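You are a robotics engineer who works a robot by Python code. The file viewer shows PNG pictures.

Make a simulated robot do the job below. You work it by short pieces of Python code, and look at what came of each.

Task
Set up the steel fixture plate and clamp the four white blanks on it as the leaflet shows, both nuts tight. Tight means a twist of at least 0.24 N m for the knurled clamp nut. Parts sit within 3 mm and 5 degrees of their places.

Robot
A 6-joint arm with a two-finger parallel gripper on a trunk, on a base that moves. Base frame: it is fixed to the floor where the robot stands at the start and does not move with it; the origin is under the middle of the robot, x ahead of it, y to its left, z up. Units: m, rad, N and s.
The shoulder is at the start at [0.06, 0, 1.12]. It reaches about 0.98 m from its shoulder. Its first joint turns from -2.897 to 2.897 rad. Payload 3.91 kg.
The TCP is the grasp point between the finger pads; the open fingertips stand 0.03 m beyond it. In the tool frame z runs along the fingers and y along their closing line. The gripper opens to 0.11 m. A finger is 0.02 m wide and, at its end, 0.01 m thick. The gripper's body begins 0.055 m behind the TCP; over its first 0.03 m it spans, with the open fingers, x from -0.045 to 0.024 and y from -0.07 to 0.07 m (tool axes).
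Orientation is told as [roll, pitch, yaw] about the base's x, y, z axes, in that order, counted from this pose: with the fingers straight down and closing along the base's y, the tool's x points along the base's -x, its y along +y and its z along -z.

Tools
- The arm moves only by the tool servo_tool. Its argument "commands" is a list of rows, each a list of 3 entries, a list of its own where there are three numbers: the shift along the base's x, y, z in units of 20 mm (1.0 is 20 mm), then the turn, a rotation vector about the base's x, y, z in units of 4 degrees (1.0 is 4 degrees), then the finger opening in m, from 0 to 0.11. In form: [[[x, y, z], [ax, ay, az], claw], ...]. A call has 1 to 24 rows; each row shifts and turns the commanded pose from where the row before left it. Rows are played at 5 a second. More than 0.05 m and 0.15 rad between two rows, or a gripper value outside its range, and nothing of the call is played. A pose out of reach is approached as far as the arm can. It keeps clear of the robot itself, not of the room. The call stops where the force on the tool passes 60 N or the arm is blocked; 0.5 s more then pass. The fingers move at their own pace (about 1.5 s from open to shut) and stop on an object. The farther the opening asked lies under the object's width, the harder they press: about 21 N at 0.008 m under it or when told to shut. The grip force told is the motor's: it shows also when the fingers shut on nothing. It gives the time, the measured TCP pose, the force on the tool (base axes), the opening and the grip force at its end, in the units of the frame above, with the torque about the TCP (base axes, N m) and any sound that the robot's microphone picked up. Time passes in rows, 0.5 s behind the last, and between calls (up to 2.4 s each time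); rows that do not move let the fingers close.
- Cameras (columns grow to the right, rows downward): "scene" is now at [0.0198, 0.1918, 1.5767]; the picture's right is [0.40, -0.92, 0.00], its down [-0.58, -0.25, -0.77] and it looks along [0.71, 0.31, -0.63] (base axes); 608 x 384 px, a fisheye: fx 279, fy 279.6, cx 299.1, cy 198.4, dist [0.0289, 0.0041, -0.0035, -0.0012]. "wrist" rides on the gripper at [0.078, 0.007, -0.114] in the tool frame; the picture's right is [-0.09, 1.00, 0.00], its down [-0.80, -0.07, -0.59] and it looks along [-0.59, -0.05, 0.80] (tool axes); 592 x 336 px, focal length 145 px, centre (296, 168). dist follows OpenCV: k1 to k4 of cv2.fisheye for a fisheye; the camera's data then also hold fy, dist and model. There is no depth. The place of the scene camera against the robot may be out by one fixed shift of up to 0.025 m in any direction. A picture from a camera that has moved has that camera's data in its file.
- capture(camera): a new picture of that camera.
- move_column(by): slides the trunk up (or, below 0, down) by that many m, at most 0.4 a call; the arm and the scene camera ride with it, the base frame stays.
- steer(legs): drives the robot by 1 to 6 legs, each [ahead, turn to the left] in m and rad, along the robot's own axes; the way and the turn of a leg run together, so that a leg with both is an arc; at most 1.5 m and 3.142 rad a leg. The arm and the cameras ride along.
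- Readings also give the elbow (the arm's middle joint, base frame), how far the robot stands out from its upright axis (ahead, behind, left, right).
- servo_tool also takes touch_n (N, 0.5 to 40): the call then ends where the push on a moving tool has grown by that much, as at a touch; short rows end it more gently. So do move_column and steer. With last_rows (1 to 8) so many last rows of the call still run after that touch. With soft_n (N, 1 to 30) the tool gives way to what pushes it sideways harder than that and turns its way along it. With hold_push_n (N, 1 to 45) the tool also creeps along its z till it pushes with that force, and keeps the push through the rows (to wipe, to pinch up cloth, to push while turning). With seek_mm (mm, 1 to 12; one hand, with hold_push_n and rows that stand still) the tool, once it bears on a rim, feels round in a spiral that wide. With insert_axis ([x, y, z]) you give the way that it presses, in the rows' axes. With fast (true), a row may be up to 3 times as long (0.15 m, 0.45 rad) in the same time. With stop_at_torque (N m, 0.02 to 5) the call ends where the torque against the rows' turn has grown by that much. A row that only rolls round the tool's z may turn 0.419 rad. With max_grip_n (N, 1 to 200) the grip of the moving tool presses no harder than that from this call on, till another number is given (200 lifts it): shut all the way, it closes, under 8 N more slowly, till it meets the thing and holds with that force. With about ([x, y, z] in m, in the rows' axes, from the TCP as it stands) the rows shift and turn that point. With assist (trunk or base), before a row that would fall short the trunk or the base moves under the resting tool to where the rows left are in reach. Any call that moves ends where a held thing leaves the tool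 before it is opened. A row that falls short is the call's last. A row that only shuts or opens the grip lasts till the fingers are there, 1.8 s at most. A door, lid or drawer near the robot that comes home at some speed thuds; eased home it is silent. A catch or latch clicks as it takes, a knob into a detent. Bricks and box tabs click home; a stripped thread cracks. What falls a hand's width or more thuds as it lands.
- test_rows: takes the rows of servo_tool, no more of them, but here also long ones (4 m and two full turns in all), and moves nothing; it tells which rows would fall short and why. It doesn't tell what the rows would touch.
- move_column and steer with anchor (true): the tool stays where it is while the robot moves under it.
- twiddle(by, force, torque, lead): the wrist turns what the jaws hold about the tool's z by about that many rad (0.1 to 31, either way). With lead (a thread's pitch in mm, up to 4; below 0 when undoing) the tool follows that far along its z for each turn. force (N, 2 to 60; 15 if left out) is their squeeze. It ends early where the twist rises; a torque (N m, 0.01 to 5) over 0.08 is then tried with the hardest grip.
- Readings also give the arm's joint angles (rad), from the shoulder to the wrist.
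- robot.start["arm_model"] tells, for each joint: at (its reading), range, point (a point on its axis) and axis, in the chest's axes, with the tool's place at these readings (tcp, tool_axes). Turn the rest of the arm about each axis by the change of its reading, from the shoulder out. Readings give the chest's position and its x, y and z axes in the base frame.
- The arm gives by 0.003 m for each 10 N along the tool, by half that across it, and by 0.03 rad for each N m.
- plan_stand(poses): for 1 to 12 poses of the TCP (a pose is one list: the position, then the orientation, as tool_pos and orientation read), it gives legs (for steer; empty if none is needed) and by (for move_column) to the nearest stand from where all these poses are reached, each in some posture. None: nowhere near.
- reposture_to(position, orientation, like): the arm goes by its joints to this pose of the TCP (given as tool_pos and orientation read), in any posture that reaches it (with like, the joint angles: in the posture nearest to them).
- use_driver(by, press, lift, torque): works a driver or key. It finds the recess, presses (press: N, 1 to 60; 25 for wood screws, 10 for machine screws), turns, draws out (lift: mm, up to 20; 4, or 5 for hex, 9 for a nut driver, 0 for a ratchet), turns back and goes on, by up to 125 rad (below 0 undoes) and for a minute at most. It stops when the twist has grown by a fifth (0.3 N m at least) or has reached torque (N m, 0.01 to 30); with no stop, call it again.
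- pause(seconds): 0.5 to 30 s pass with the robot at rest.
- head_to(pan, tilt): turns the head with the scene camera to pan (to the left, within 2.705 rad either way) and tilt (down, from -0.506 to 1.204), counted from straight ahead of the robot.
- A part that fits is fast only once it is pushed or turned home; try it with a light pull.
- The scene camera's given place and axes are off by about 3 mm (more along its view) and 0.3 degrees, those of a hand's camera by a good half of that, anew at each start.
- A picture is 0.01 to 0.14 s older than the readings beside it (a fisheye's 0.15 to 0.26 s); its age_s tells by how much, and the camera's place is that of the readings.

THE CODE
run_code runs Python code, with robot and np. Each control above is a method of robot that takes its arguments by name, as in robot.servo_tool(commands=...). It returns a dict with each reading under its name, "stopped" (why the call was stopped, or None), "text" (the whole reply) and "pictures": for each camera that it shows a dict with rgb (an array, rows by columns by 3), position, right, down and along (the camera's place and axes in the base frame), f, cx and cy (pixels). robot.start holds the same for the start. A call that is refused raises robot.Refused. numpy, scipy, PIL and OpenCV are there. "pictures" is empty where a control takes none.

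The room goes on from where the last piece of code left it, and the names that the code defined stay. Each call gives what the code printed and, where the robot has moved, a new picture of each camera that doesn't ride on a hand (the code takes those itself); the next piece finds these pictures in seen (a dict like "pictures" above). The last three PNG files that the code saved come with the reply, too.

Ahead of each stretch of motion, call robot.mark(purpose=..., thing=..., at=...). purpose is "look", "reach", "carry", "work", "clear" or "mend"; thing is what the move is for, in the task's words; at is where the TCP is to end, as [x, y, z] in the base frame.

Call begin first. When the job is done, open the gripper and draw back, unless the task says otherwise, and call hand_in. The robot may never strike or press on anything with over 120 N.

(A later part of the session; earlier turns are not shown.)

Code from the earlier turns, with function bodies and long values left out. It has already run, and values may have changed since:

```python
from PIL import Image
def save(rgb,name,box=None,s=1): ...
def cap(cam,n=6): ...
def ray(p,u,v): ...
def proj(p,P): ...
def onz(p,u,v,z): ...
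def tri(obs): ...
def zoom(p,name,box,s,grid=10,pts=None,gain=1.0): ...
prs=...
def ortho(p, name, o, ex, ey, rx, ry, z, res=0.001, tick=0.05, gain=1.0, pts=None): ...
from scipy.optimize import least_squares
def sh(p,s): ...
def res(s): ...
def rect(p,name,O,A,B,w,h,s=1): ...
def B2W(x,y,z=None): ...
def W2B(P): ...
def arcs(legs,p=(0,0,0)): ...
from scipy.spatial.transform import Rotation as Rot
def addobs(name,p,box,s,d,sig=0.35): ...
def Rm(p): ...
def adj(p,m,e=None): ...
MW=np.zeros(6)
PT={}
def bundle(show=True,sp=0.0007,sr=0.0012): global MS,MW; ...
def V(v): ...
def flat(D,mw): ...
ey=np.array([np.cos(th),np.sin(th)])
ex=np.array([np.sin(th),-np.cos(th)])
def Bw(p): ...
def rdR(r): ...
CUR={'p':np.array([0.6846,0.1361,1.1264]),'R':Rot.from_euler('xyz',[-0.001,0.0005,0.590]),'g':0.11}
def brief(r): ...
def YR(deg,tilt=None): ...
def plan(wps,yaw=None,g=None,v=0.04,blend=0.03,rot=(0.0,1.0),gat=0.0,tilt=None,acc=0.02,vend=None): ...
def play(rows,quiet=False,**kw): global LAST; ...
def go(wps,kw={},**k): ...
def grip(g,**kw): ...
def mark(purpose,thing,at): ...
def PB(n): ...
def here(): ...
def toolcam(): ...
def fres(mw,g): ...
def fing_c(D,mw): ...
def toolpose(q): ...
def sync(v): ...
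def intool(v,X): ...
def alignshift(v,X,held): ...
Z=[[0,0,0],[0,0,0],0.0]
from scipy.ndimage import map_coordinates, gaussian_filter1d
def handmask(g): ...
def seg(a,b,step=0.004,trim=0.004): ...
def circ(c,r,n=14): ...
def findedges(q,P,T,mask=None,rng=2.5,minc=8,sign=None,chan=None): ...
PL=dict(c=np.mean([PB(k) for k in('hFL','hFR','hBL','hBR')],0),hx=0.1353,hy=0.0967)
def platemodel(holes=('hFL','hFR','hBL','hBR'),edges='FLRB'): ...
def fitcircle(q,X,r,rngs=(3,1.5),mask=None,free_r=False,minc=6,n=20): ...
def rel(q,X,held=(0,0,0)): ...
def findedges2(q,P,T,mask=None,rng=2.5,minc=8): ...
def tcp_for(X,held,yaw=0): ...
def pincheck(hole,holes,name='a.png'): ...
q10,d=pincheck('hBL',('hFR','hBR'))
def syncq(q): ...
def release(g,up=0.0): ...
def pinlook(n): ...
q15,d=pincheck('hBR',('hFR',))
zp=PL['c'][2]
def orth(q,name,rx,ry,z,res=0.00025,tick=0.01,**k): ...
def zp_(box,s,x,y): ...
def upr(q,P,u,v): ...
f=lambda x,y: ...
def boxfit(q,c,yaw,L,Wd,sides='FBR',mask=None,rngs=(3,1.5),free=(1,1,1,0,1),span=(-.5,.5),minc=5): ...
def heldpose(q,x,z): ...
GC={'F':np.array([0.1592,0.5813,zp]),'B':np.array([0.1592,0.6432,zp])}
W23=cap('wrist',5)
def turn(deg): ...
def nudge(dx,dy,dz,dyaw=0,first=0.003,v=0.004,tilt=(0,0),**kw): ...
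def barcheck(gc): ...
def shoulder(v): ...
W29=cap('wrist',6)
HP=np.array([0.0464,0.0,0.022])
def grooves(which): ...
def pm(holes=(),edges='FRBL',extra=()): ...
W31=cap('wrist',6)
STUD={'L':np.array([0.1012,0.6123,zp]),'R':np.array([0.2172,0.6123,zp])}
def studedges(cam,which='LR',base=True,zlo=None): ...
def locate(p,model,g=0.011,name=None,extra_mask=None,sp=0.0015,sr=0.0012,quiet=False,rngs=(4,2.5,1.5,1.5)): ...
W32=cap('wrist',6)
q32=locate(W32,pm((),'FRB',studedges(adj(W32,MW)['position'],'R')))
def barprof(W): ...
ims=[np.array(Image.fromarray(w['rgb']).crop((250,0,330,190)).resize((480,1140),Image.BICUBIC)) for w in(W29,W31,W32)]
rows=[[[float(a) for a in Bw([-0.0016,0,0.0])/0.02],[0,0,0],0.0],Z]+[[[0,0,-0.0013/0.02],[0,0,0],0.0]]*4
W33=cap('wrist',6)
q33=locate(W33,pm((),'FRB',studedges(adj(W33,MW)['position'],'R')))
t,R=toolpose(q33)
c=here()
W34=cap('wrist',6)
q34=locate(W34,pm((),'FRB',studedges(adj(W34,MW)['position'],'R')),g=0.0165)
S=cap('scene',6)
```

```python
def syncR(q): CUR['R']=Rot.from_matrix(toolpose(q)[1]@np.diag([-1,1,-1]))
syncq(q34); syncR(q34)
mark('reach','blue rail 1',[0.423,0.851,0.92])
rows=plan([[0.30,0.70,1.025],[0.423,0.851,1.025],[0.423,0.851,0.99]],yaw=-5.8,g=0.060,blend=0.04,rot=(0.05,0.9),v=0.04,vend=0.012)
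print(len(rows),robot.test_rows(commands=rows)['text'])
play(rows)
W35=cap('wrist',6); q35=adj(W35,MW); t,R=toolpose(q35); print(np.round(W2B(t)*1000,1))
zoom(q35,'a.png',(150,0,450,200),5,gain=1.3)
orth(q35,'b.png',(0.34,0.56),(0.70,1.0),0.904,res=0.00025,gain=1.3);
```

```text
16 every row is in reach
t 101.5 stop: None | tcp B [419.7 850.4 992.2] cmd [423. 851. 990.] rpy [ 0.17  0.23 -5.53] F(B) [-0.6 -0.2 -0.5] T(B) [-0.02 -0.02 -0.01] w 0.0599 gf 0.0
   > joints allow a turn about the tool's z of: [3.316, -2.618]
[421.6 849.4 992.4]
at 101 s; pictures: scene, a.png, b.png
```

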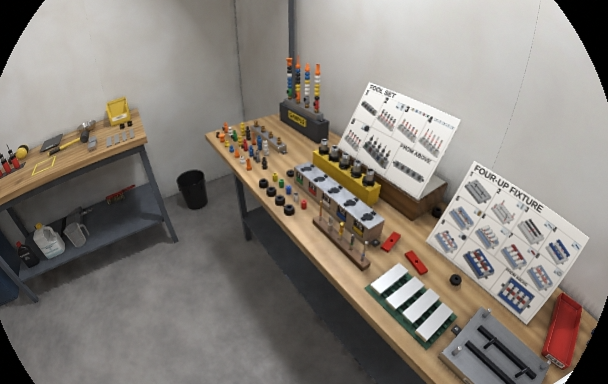

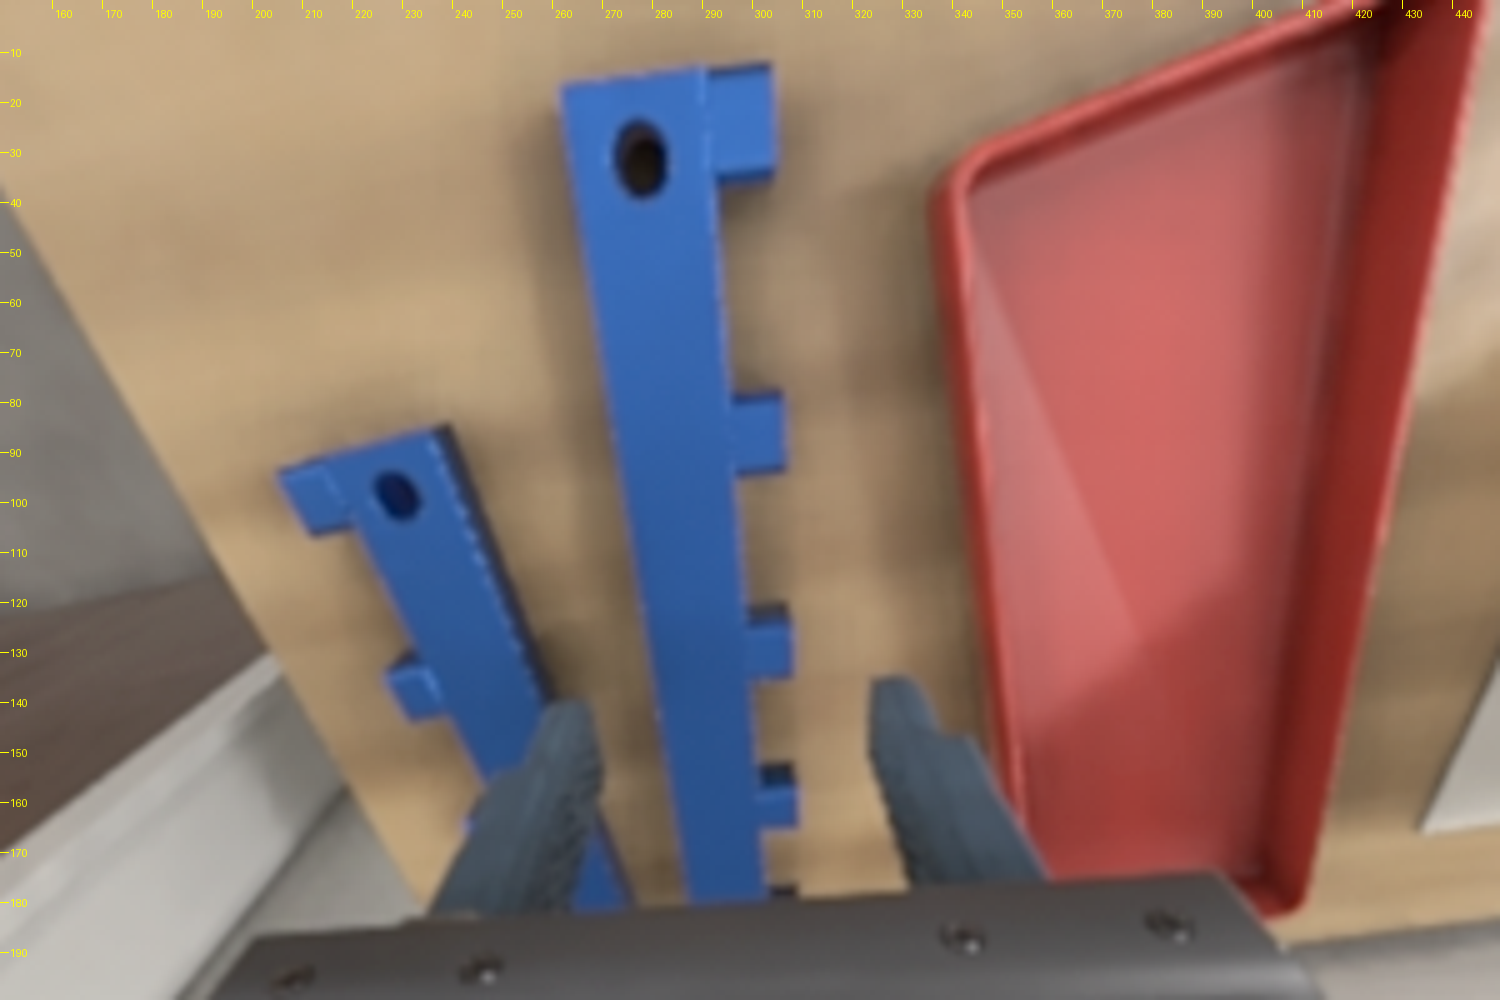

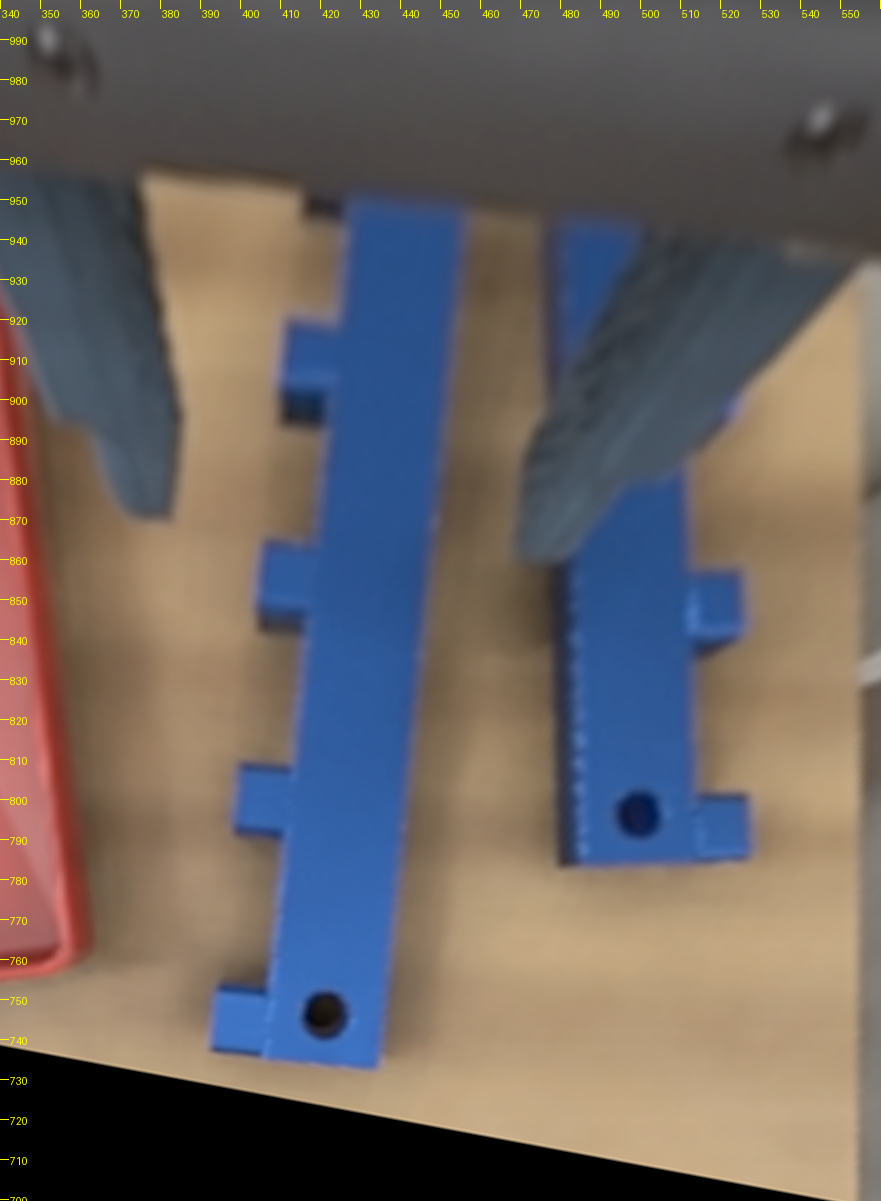

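```python
f=lambda x,y: zp_((150,0),5,x,y)
h1=f(641,159); h2=f(397,496)
o1=[(q35,*h1),(V('W1'),*zp_((195,125),14,651,146))]; o2=[(q35,*h2),(V('W1'),*zp_((195,125),14,375,372))]
for o in(o1,o2): X,e=tri(o); print(np.round(W2B(X)*1000,1),e)
zoom(q15,'a.png',(150,140,260,215),12,gain=1.5)
zoom(q10,'b.png',(40,150,190,240),9,gain=1.5)
zoom(V('S2'),'c.png',(495,230,555,310),14,gain=1.5)
```

```text
[421.8 745.1 898.7] [array([-0.3, -0.2]), array([0.1, 0. ])]
[502.7 796.9 897.7] [array([-0.1, -0. ]), array([0.1, 0. ])]
at 101 s; pictures: a.png, b.png, c.png
```

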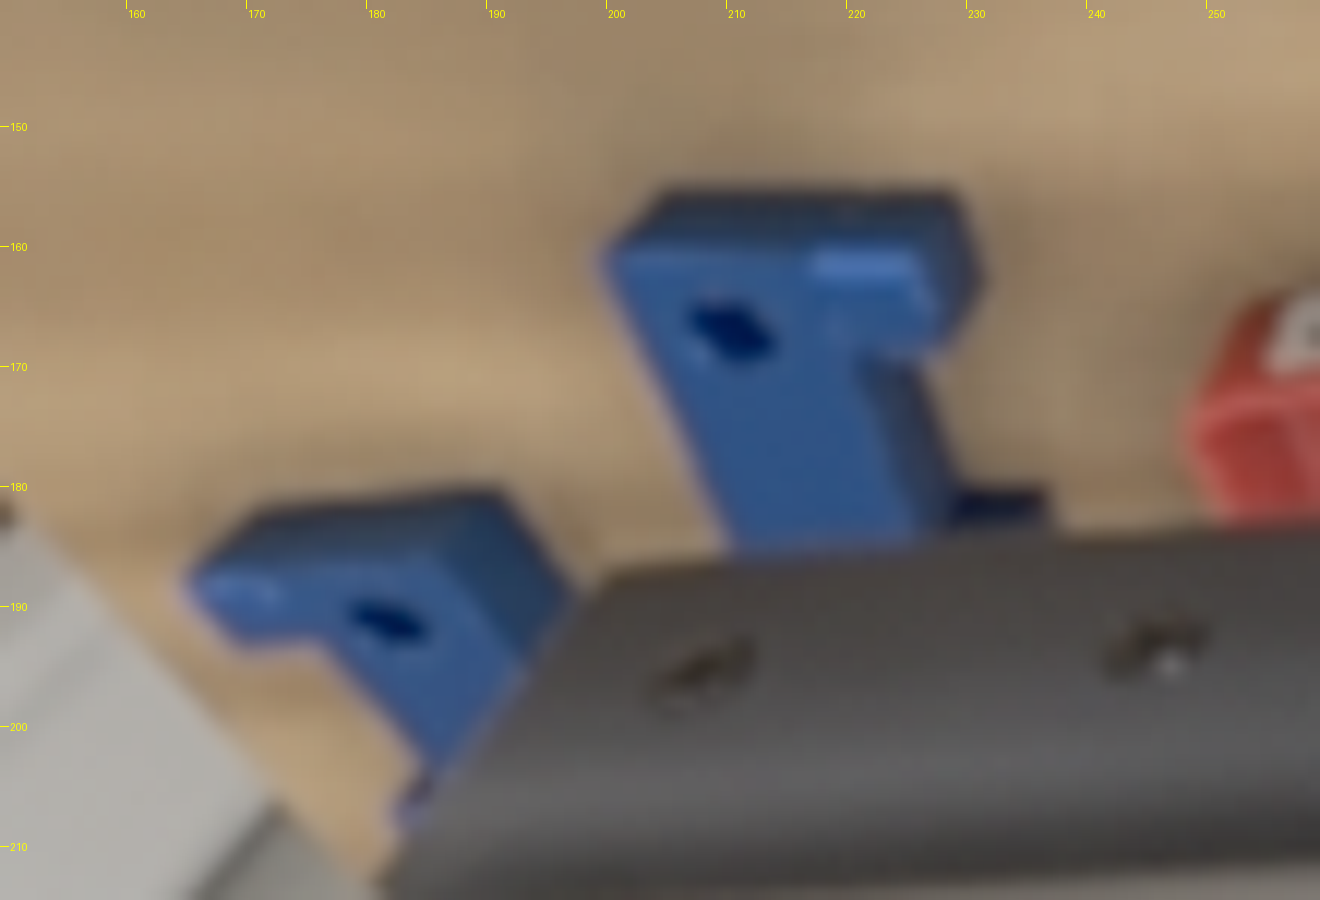

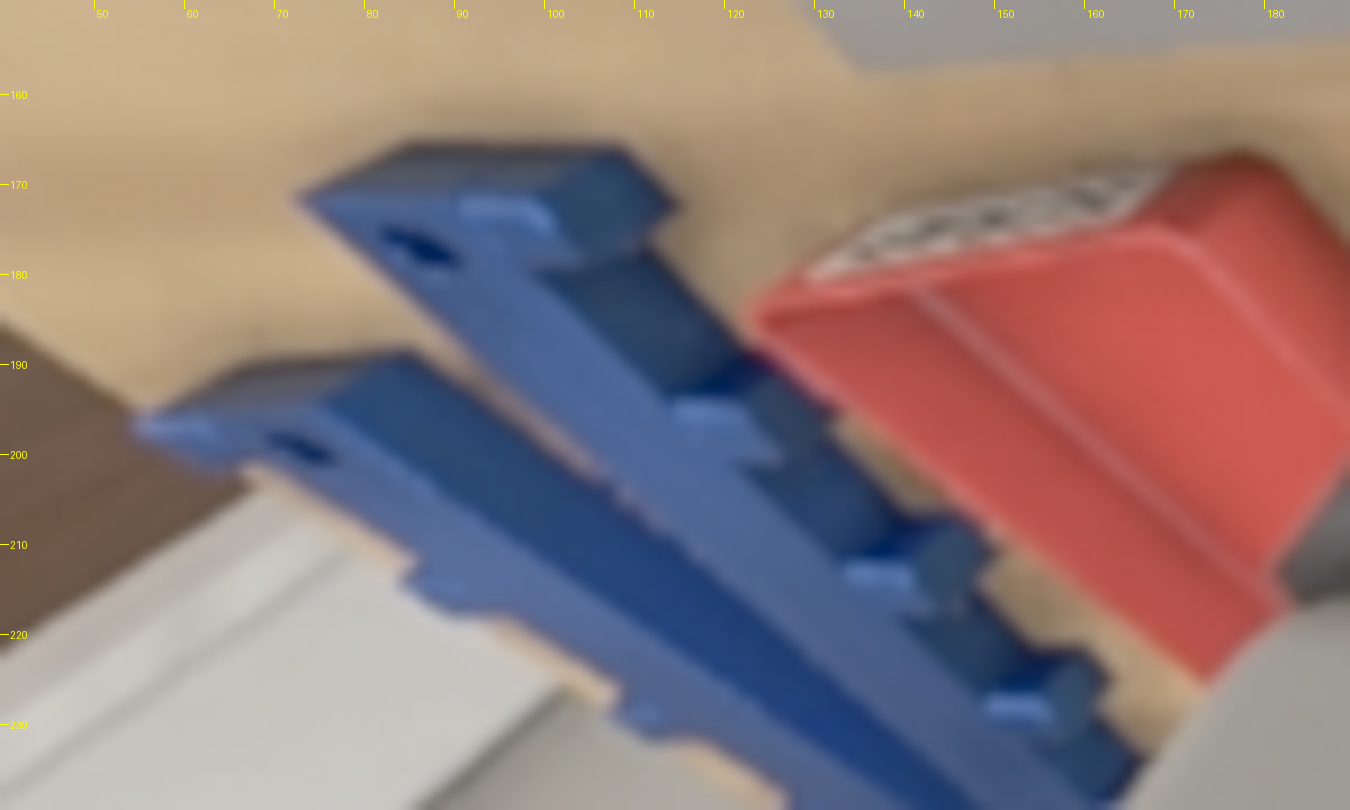

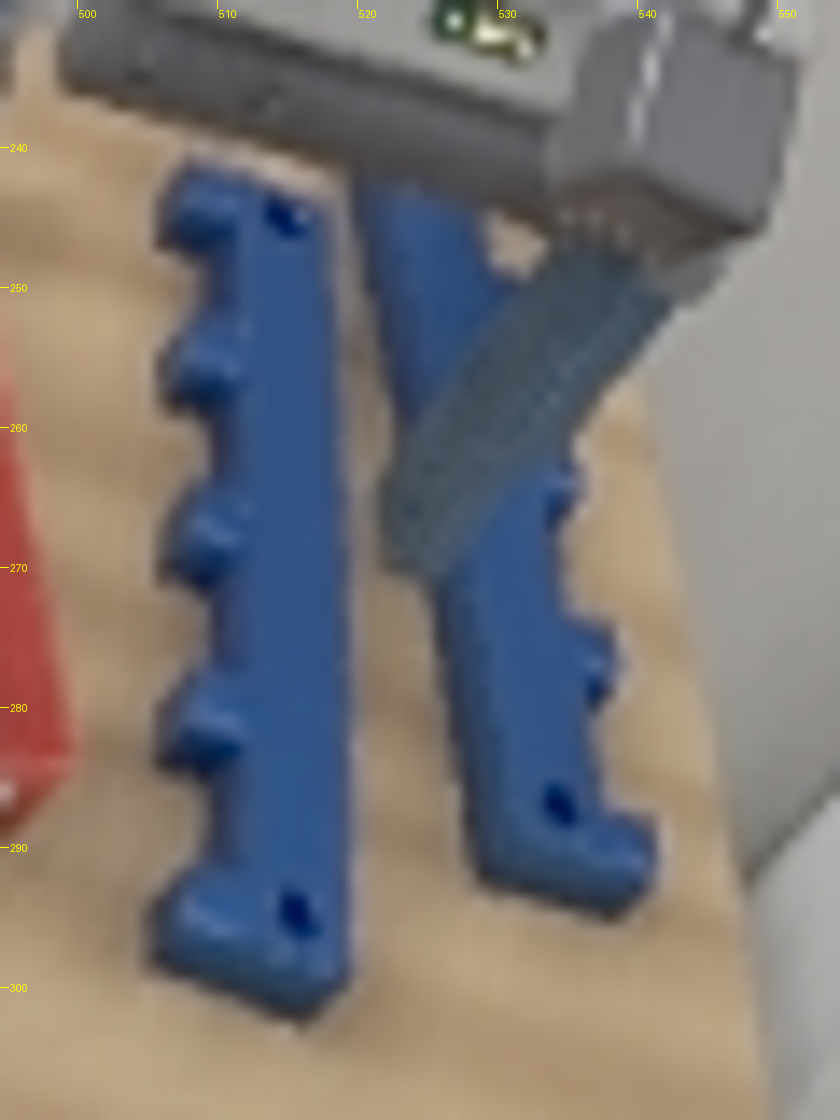

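```python
def railfit(q,hole,ang,z,side,mask=None,span=(-0.011,0.19),name=None):
    """hole: near hole (bench xy); ang: direction to the far hole in deg; side=+1 if the teeth are left of it"""
    x=np.array([hole[0],hole[1],np.radians(ang),0.015,0.0063])
    s_back=np.arange(span[0]+0.003,span[1],0.003)
    s_pock=np.array([s for s in s_back if 0.012<((s+0.004)%0.058)<0.046])
    a=np.arange(20)*2*np.pi/20
    def model(x):
        u=np.array([np.cos(x[2]),np.sin(x[2])]); v=np.array([-u[1],u[0]])*side
        P=np.vstack([x[:2]+s_back[:,None]*u-x[3]*v,x[:2]+s_pock[:,None]*u+x[3]*v,x[:2]+x[4]*np.c_[np.cos(a),np.sin(a)]])
        T=np.vstack([np.tile(u,(len(s_back)+len(s_pock),1)),np.c_[-np.sin(a),np.cos(a)]])
        return np.c_[P@np.array([ex,ey]),np.full(len(P),z)],np.c_[T@np.array([ex,ey]),np.zeros(len(P))]
    x0=x.copy()
    for rng in(4,2,1.2):
        P,T=model(x); I,E,N=findedges(q,P,T,mask,rng=rng,minc=5)
        o=least_squares(lambda x: np.r_[np.sum((proj(q,model(x)[0][I])-E)*N,1)/0.4,(x-x0)/[.01,.01,.1,.0005,.0005]],x,x_scale=[.001,.001,.01,.001,.001],loss='soft_l1'); x=o.x
    print('rail hole',np.round(x[:2]*1000,2),'ang',np.round(np.degrees(x[2]),2),'half w, r',np.round(x[3:]*1000,2),'n',len(I),'rms',np.round(np.median(abs(o.fun[:-5]))*.6,2))
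    if name: zoom(q,name,(220,0,380,190),5.5,pts=E,gain=1.3)
    return x
ZR=0.898
x=railfit(q35,(0.4218,0.7451),84.2,ZR,1,handmask(0.06),name='a.png')
orth(q35,'b.png',(0.38,0.54),(0.72,0.95),ZR,res=0.0002,gain=1.3,pts=[x[:2]+s*np.array([np.cos(x[2]),np.sin(x[2])]) for s in(0,0.054,0.083,0.112,0.17)]);
```

```text
rail hole [421.55 745.35] ang 84.22 half w, r [15.26  5.96] n 121 rms 0.19
at 101 s; pictures: a.png, b.png
```

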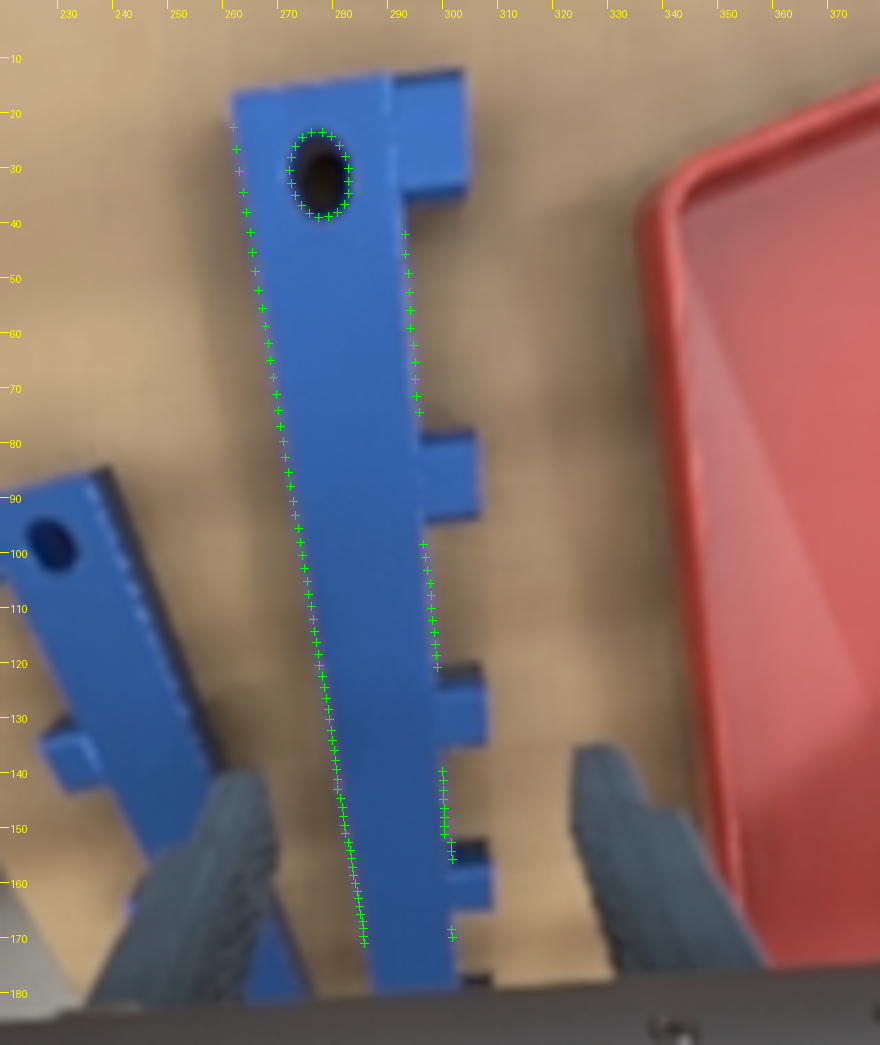

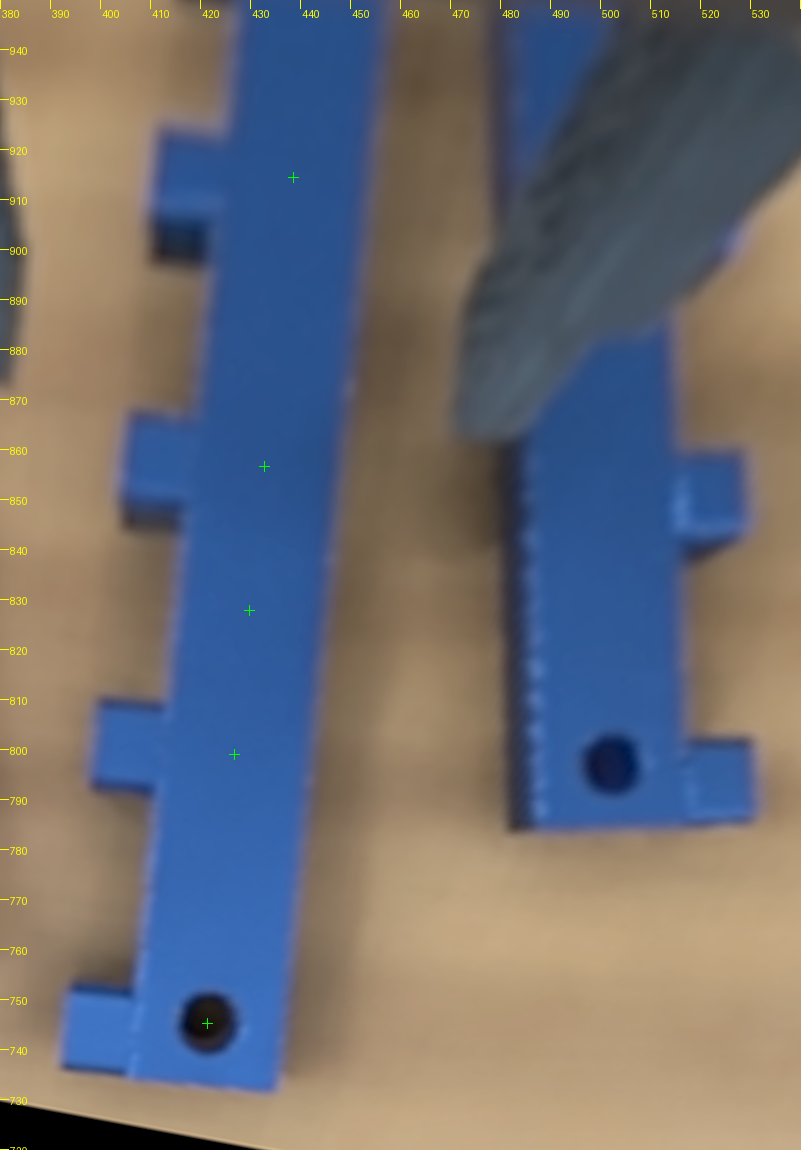

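```python
syncq(q35); syncR(q35)
u=np.array([np.cos(x[2]),np.sin(x[2])]); gp=x[:2]+0.087*u; yw=np.degrees(x[2])-90
go([[gp[0],gp[1],0.955],[gp[0],gp[1],0.914]],yaw=yw,g=0.046,v=0.02,acc=0.012,vend=0.008,blend=0.015,rot=(0,0.5))
grip(0.0)
W36=cap('wrist',6); q36=adj(W36,MW); t,R=toolpose(q36); print(np.round(W2B(t)*1000,1))
x=railfit(q36,x[:2],np.degrees(x[2]),ZR,1,handmask(0.03),span=(-0.011,0.13),name='a.png')
def railheld(q,x,z):
    t,R=toolpose(q); u=np.r_[B2W(np.cos(x[2]),np.sin(x[2])),0]
    a=R.T@(Bw([x[0],x[1],z])-t); b=R.T@u; print('hole in tool',np.round(a*1000,2),'dir',np.round(b,4)); return a,b
RH,RU=railheld(q36,x,ZR)
```

```text
t 103.1 stop: None | tcp B [428.7 832.9 913.1] cmd [430.3 831.9 914. ] rpy [ 0.17  0.23 -5.53] F(B) [-0.4  0.3  0.4] T(B) [ 0.03 -0.02  0.  ] w 0.0455 gf 0.1
   > joints allow a turn about the tool's z of: [3.316, -2.618]
t 103.8 stop: None | tcp B [428.6 833.  913.1] cmd [430.3 831.9 914. ] rpy [ 0.11  0.11 -5.93] F(B) [-0.5  0.4  0.2] T(B) [ 0.04 -0.07  0.05] w 0.0296 gf 21.3
   > mean force: [0.08, -0.09, -0.05]
   > joints allow a turn about the tool's z of: [3.316, -2.618]
[431.1 832.5 911.7]
rail hole [422.01 745.33] ang 84.23 half w, r [14.97  6.12] n 56 rms 0.16
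hole in tool [ 8.767e+01 -8.000e-02  1.381e+01] dir [-1.      0.004  -0.0017]
at 104 s; pictures: scene, a.png
```

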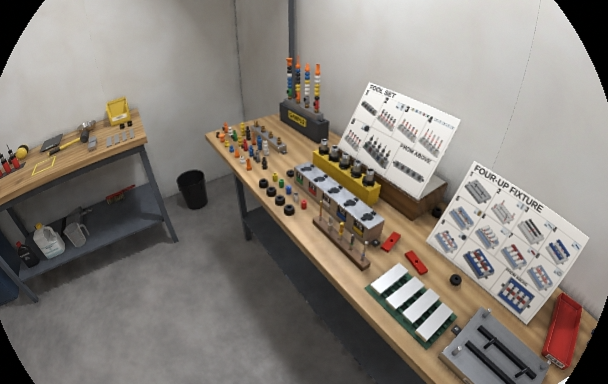

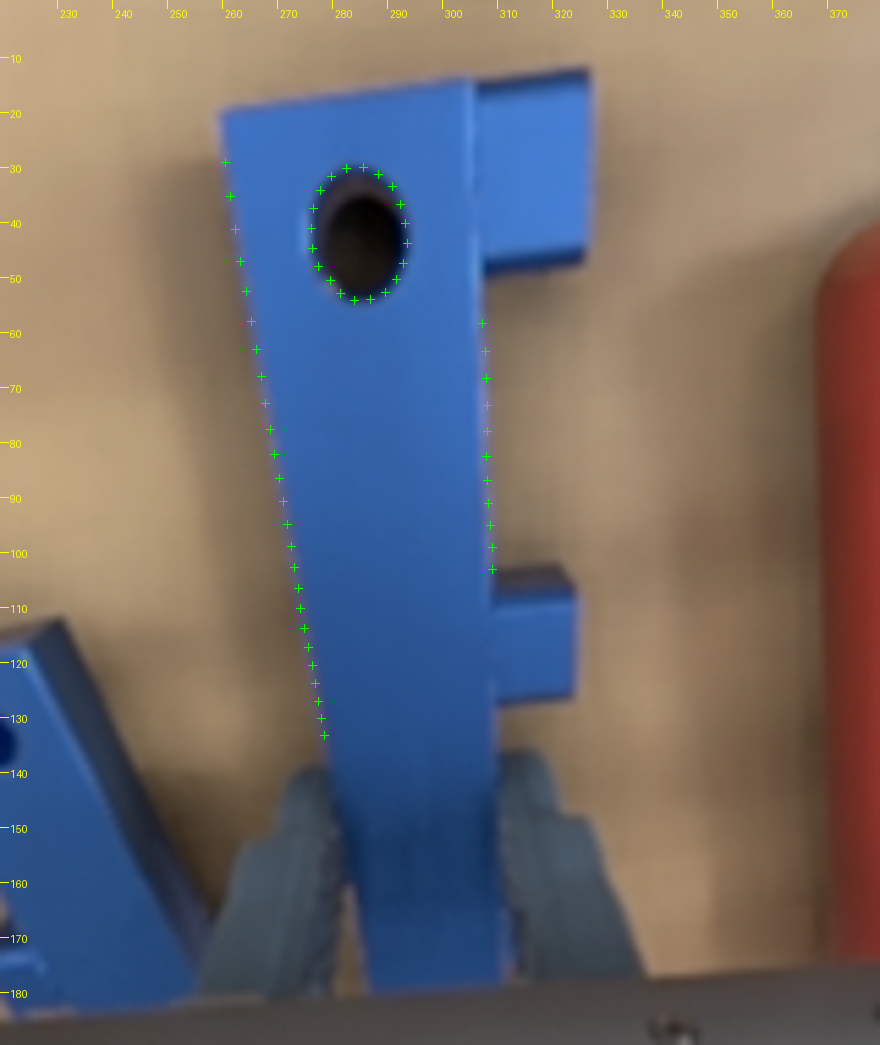

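```python
LF={k:W2B(tri([(V('S0'),*prs[k][0]),(V('W0'),*prs[k][1])])[0]) for k in('leaflet BR','leaflet BL','leaflet TR')}; print({k:np.round(v*1000) for k,v in LF.items()})
def sweep(rows,pts):
    p=CUR['p'].copy(); Rr=CUR['R']; out=[]
    for row in rows:
        for _ in range(4):
            p=p+np.array(row[0])*0.005; Rr=Rot.from_rotvec(np.array(row[1])*np.radians(1))*Rr
            Rt=Rr.as_matrix()@np.diag([-1,1,-1]); P=p+pts@Rt.T; out.append(np.c_[P[:,:2]@ex,P[:,:2]@ey,P[:,2]])
    return np.array(out)
def leafclear(S):
    b=LF['leaflet BR']; t=LF['leaflet TR']; P=S.reshape(-1,3)
    yl=b[1]+(P[:,2]-b[2])*(t[1]-b[1])/(t[2]-b[2])
    return np.min(np.hypot(np.maximum(P[:,0]-b[0],0),np.maximum(yl-P[:,1],0)))
railpts=np.array([[xx,yy,0.0345] for xx in np.linspace(-0.150,0.101,12) for yy in(-0.015,0.029)])
syncq(q36); syncR(q36); CUR['p'][2]=0.9125; RH[2]=0.0145; c=here()
h=tcp_for(PT['hBR']+[0,0,0.034+0.005+0.020],RH,90); print(h)
rows=plan([[c[0],c[1],0.998],[0.36,0.70,0.998],[h[0],h[1],0.998],h],yaw=89.8,blend=0.04,v=0.032,acc=0.009,vend=0.008,rot=(0.24,0.86))
S=sweep(rows,railpts); print(len(rows),'leaflet',leafclear(S),'max y',S[...,1].max())
P=S.reshape(-1,3)
for k in 'LR': print('stud',k,np.min(np.hypot(P[:,0]-STUD[k][0],P[:,1]-STUD[k][1])))
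print(robot.test_rows(commands=rows[:24])['text'])
```

```text
{'leaflet BR': array([174., 792., 886.]), 'leaflet BL': array([-247.,  795.,  884.]), 'leaflet TR': array([ 175.,  937., 1146.])}
[0.1833985  0.6874357  0.98157402]
22 leaflet 0.04950398869052043 max y 0.9847014090551636
stud L 0.046423806793607636
stud R 0.04604228542479591
every row is in reach
at 104 s; pictures: scene
```

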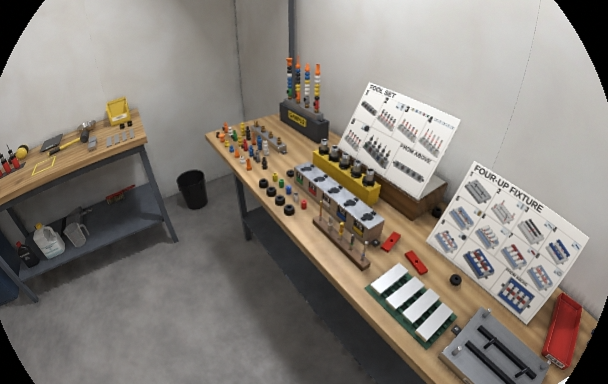

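```python
mark('carry','blue rail 1',h-[0,0,0.039])
r=go([c+[0,0,0.012]],v=0.007,acc=0.006)
W37=cap('wrist',3); q37=adj(W37,MW); t,R=toolpose(q37); Hh=W2B(t+R@RH)
x=railfit(q37,Hh[:2],84.2,Hh[2],1,handmask(0.03),span=(-0.011,0.13)); a,b=railheld(q37,x,Hh[2])
if abs(x[3]-0.015)<0.0005 and r['gripper_width']>0.028:
    go([[c[0],c[1],0.998],[0.36,0.70,0.998],[h[0],h[1],0.998],h],yaw=89.8,blend=0.04,v=0.032,acc=0.009,vend=0.008,rot=(0.22,0.86))
    W38=cap('wrist',6); q38=locate(W38,pm((),'FRB',studedges(adj(W38,MW)['position'],'R')),g=0.03,name='a.png')
```

```text
t 104.9 stop: None | tcp B [427.6 834.2 926.8] cmd [431.1 832.5 924.5] rpy [-0.06  0.29 -5.99] F(B) [-0.5 -0.5 -5. ] T(B) [-0.13  0.01  0.02] w 0.0296 gf 21.0
   > joints allow a turn about the tool's z of: [3.316, -2.618]
rail hole [420.45 746.66] ang 84.14 half w, r [15.02  6.27] n 56 rms 0.16
hole in tool [ 8.765e+01 -6.000e-02  1.450e+01] dir [-1.      0.0048 -0.0044]
t 109.6 stop: None | tcp B [181.6 688.1 982.6] cmd [183.4 687.4 981.6] rpy [-1.100e-01  6.000e-02  8.987e+01] F(B) [-0.1  0.1 -4.2] T(B) [ 0.03 -0.12  0.04] w 0.0296 gf 20.4
   > joints allow a turn about the tool's z of: [4.712, -1.222]
edges 112 rms px 0.3 corr [ 0.2  0.4 -0.2 -0.6 -0.3 -0.4 -0.3] tool [183.8 687.7 982.6] [-0.17  0.09 89.84]
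at 110 s; pictures: scene, a.png
```

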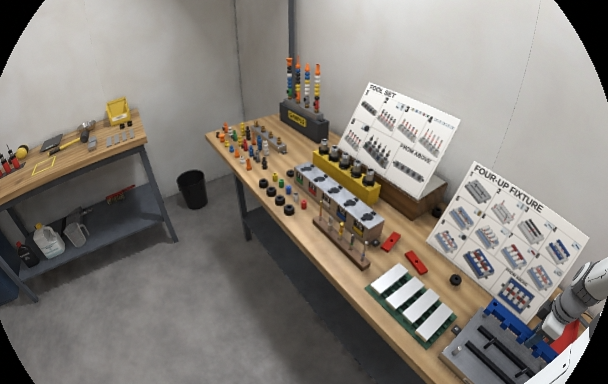

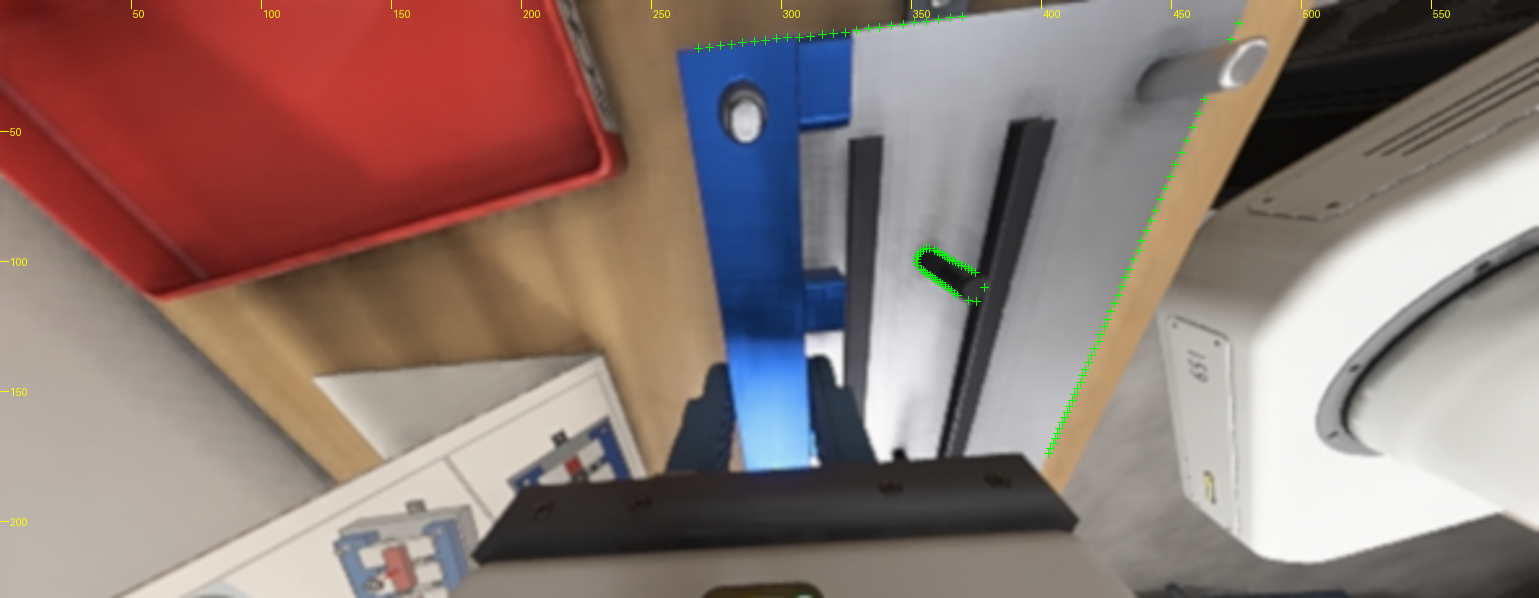

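```python
def paredges(which='FB',ends='R'):
    parts=[]
    for k in which:
        g=GC[k]+[0,0,0.0098]
        C=[Bw(g+[sx*0.105,sy*0.006,0]) for sx,sy in((-1,-1),(1,-1),(1,1),(-1,1))]
        if 'R' in ends: parts.append(seg(C[1],C[2],0.002,0.002))
    return parts
def platecov(sides):  # plate edges not hidden by the held rail
    c=PL['c']; parts=[]
    for s in sides:
        if s=='F': parts.append(seg(Bw(c+[-PL['hx'],-PL['hy'],0]),Bw(c+[PL['hx'],-PL['hy'],0])))
        if s=='B': parts.append(seg(Bw(c+[-PL['hx'],PL['hy'],0]),Bw(c+[PL['hx'],PL['hy'],0])))
        if s=='r': parts.append(seg(Bw(c+[PL['hx'],-0.03,0]),Bw(c+[PL['hx'],0.025,0]),0.002))
    return parts
def cat(parts): return np.vstack([p[0] for p in parts]),np.vstack([p[1] for p in parts])
q38=locate(W38,cat(platecov('Fr')+studedges(adj(W38,MW)['position'],'R')),g=0.03)
t,R=toolpose(q38); Hh=W2B(t+R@RH); print(Hh)
x=railfit(q38,Hh[:2],180,Hh[2],1,handmask(0.03),span=(-0.011,0.13),name='a.png'); railheld(q38,x,Hh[2])
X,rr,E=fitcircle(q38,PT['hBR']+[0,0,0.034],0.0047,rngs=(1.5,1),free_r=True); print('pin top',np.round(W2B(X)*1000,2),rr)
orth(q38,'b.png',(0.19,0.30),(0.56,0.71),0.918,res=0.00015,gain=1.4);
zoom(q38,'c.png',(268,22,303,62),20,pts=E,gain=1.3)
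```

```text
edges 102 rms px 0.27 corr [ 0.2  0.4 -0.1 -0.5 -0.4 -0.8 -0.3] tool [183.8 687.7 982.7] [-0.18  0.09 89.81]
[0.27154084 0.68754459 0.9683439 ]
rail hole [271.51 687.57] ang 180.01 half w, r [14.61  6.16] n 52 rms 0.13
hole in tool [87.64 -0.11 14.5 ] dir [-1.      0.0035 -0.0016]
pin top [271.01 687.8  942.07] 0.004721074397823228
at 110 s; pictures: a.png, b.png, c.png
```

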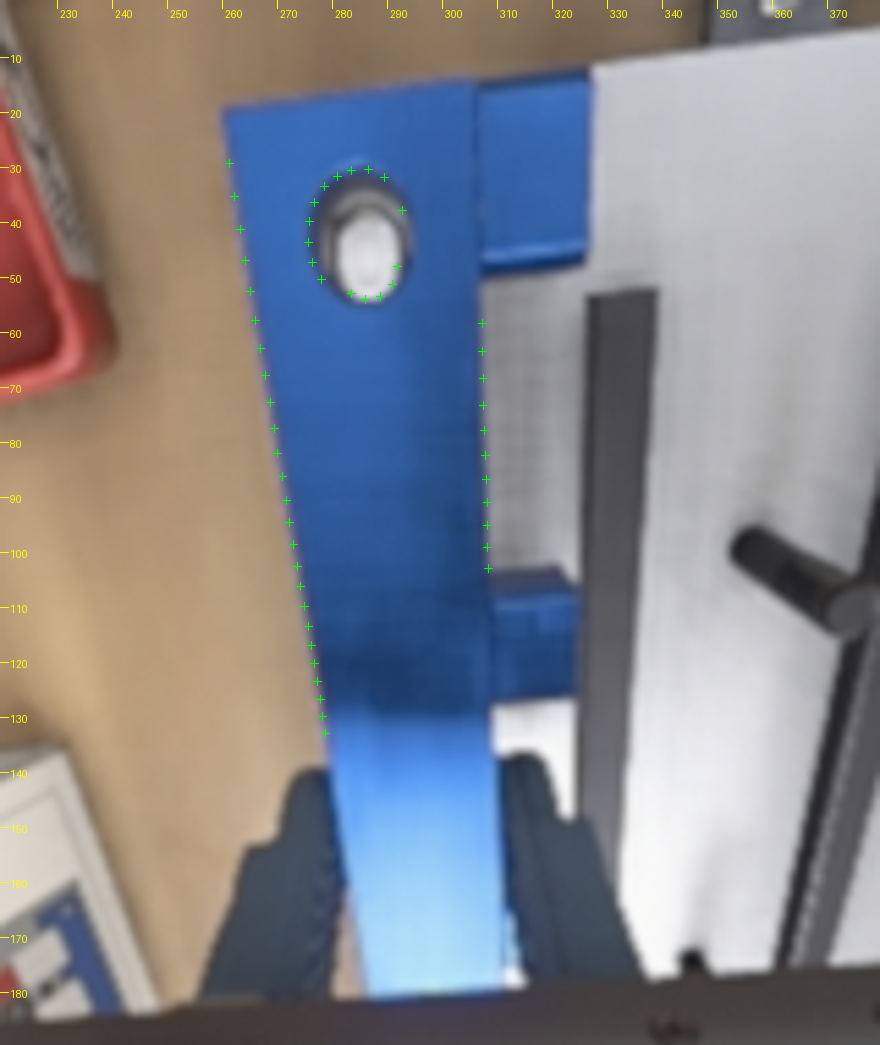

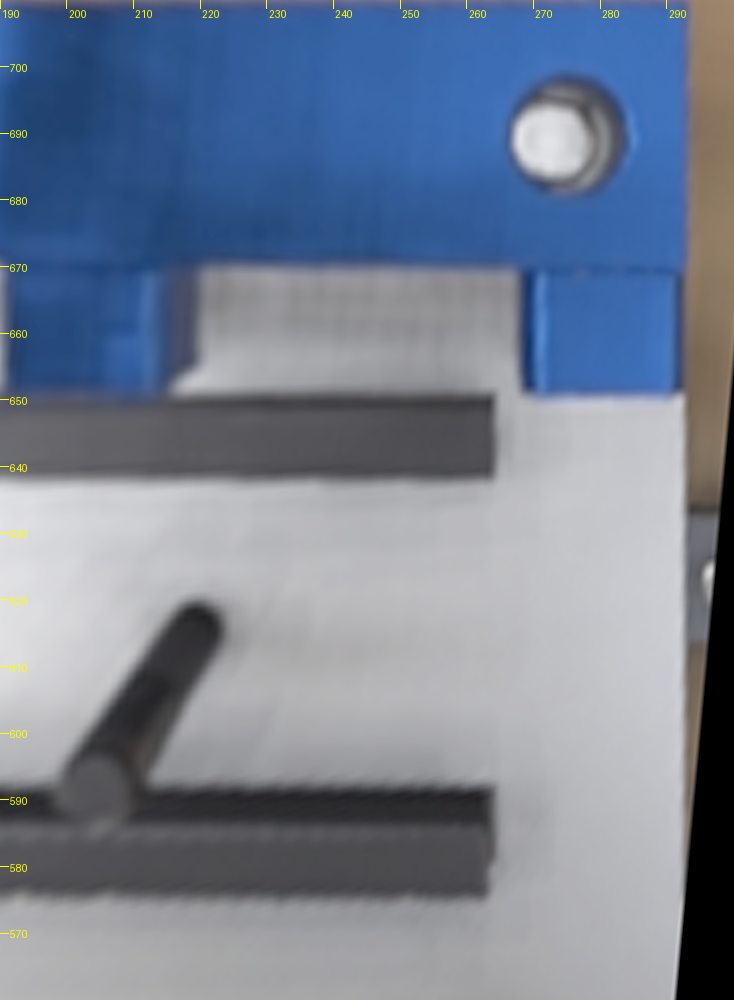

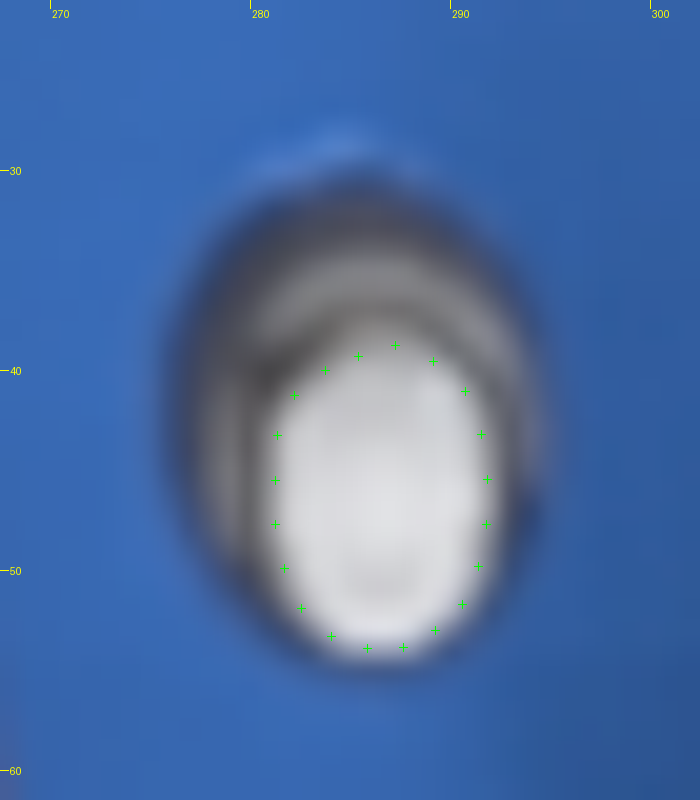

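```python
syncq(q38)
r=nudge(-0.0003,0.0001,-0.044,0,first=0.003,v=0.004,touch_n=6)
def railcheck(cov='Fr'):
    W=cap('wrist',5); q=locate(W,cat(platecov(cov)+studedges(adj(W,MW)['position'],'R')),g=0.03)
    t,R=toolpose(q); Hh=W2B(t+R@RH); print('rail bottom over plate at near hole',round((Hh[2]-0.02-zp)*1000,1))
    zoom(q,'a.png',(150,0,500,200),4.4,gain=1.2); return q,Hh
q39,Hh=railcheck()
x=railfit(q39,Hh[:2],180,Hh[2],1,handmask(0.03),span=(-0.011,0.13))
```

```text
t 112.8 stop: stopped in row 12: the force on the tool changed by as much as was asked; the commanded pose now lies on the row's line, as far along as the tool got | tcp B [180.7 687.6 942.1] cmd [180.7 687.6 942.1] rpy [ 6.000e-02 -6.000e-02  8.998e+01] F(B) [-0.2 -1.2 -1. ] T(B) [-0.08  0.13  0.04] w 0.0296 gf 21.1
   > joints allow a turn about the tool's z of: [4.712, -1.222]
   > stopped in row 12: the force on the tool changed by as much as was asked; the commanded pose now lies on the row's line, as far along as the tool got
edges 83 rms px 0.32 corr [-0.6 -1.2 -1.  -0.7 -1.  -0.9 -0.1] tool [183.2 688.  942.7] [-3.000e-02 -1.100e-01  8.984e+01]
rail bottom over plate at near hole -0.0
rail hole [272.07 687.38] ang 177.83 half w, r [15.1   5.46] n 51 rms 0.69
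at 113 s; pictures: scene, a.png
```

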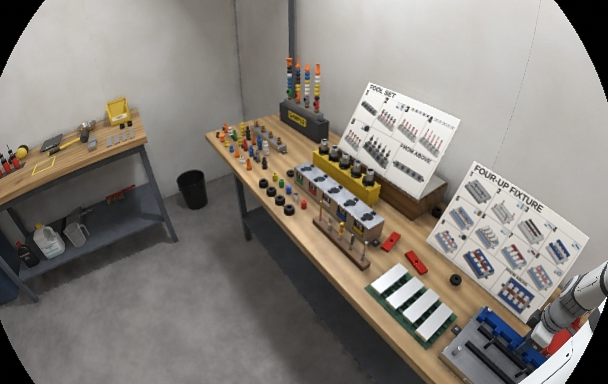

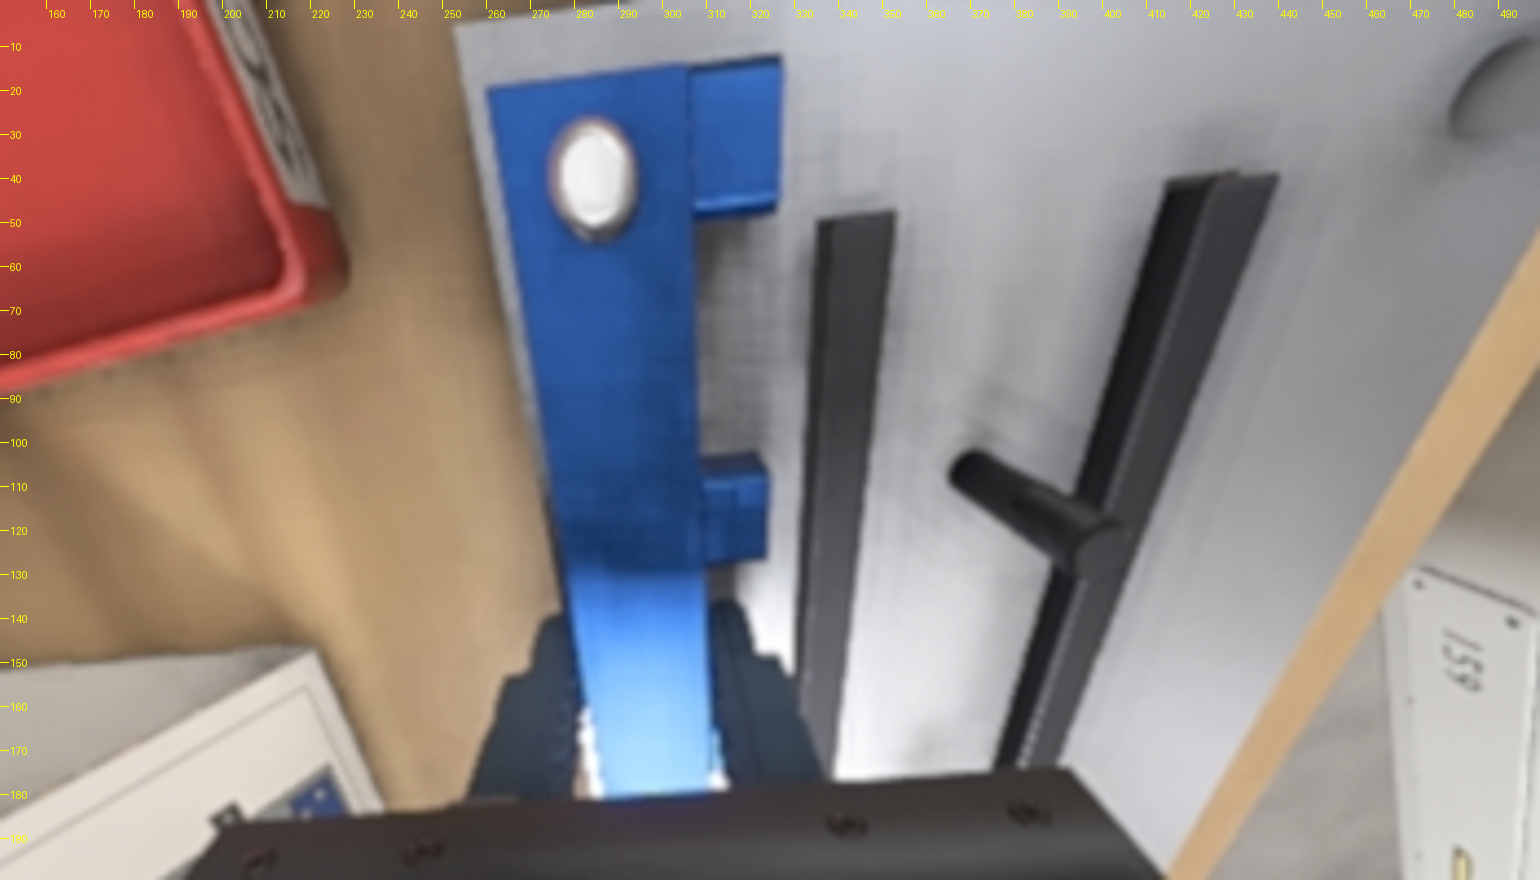

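```python
syncq(q39); syncR(q39); c=here()
mark('clear','blue rail 1',[c[0],c[1],0.99])
release(0.044)
mark('reach','blue rail 2',[0.500,0.884,0.914])
rows=plan([[c[0],c[1],1.0],[0.500,0.884,1.0],[0.500,0.884,0.958]],yaw=1.7,g=0.044,blend=0.035,rot=(0.12,0.88),v=0.04,vend=0.012)
print(len(rows),robot.test_rows(commands=rows)['text'])
play(rows)
W40=cap('wrist',6); q40=adj(W40,MW); t,R=toolpose(q40); print(np.round(W2B(t)*1000,1))
x=railfit(q40,(0.5027,0.7969),91.7,ZR,-1,handmask(0.044),span=(-0.011,0.16),name='a.png')
```

```text
17 every row is in reach
t 117.2 stop: None | tcp B [496.2 886.6 957.4] cmd [500. 884. 958.] rpy [-0.06  0.06  1.69] F(B) [-0.1  0.6 -0.1] T(B) [ 0.02  0.01 -0.03] w 0.0441 gf 0.0
   > joints allow a turn about the tool's z of: [3.491, -2.443]
[498.2 884.8 958.8]
rail hole [501.27 797.14] ang 91.41 half w, r [15.    5.97] n 107 rms 0.22
at 117 s; pictures: scene, a.png
```

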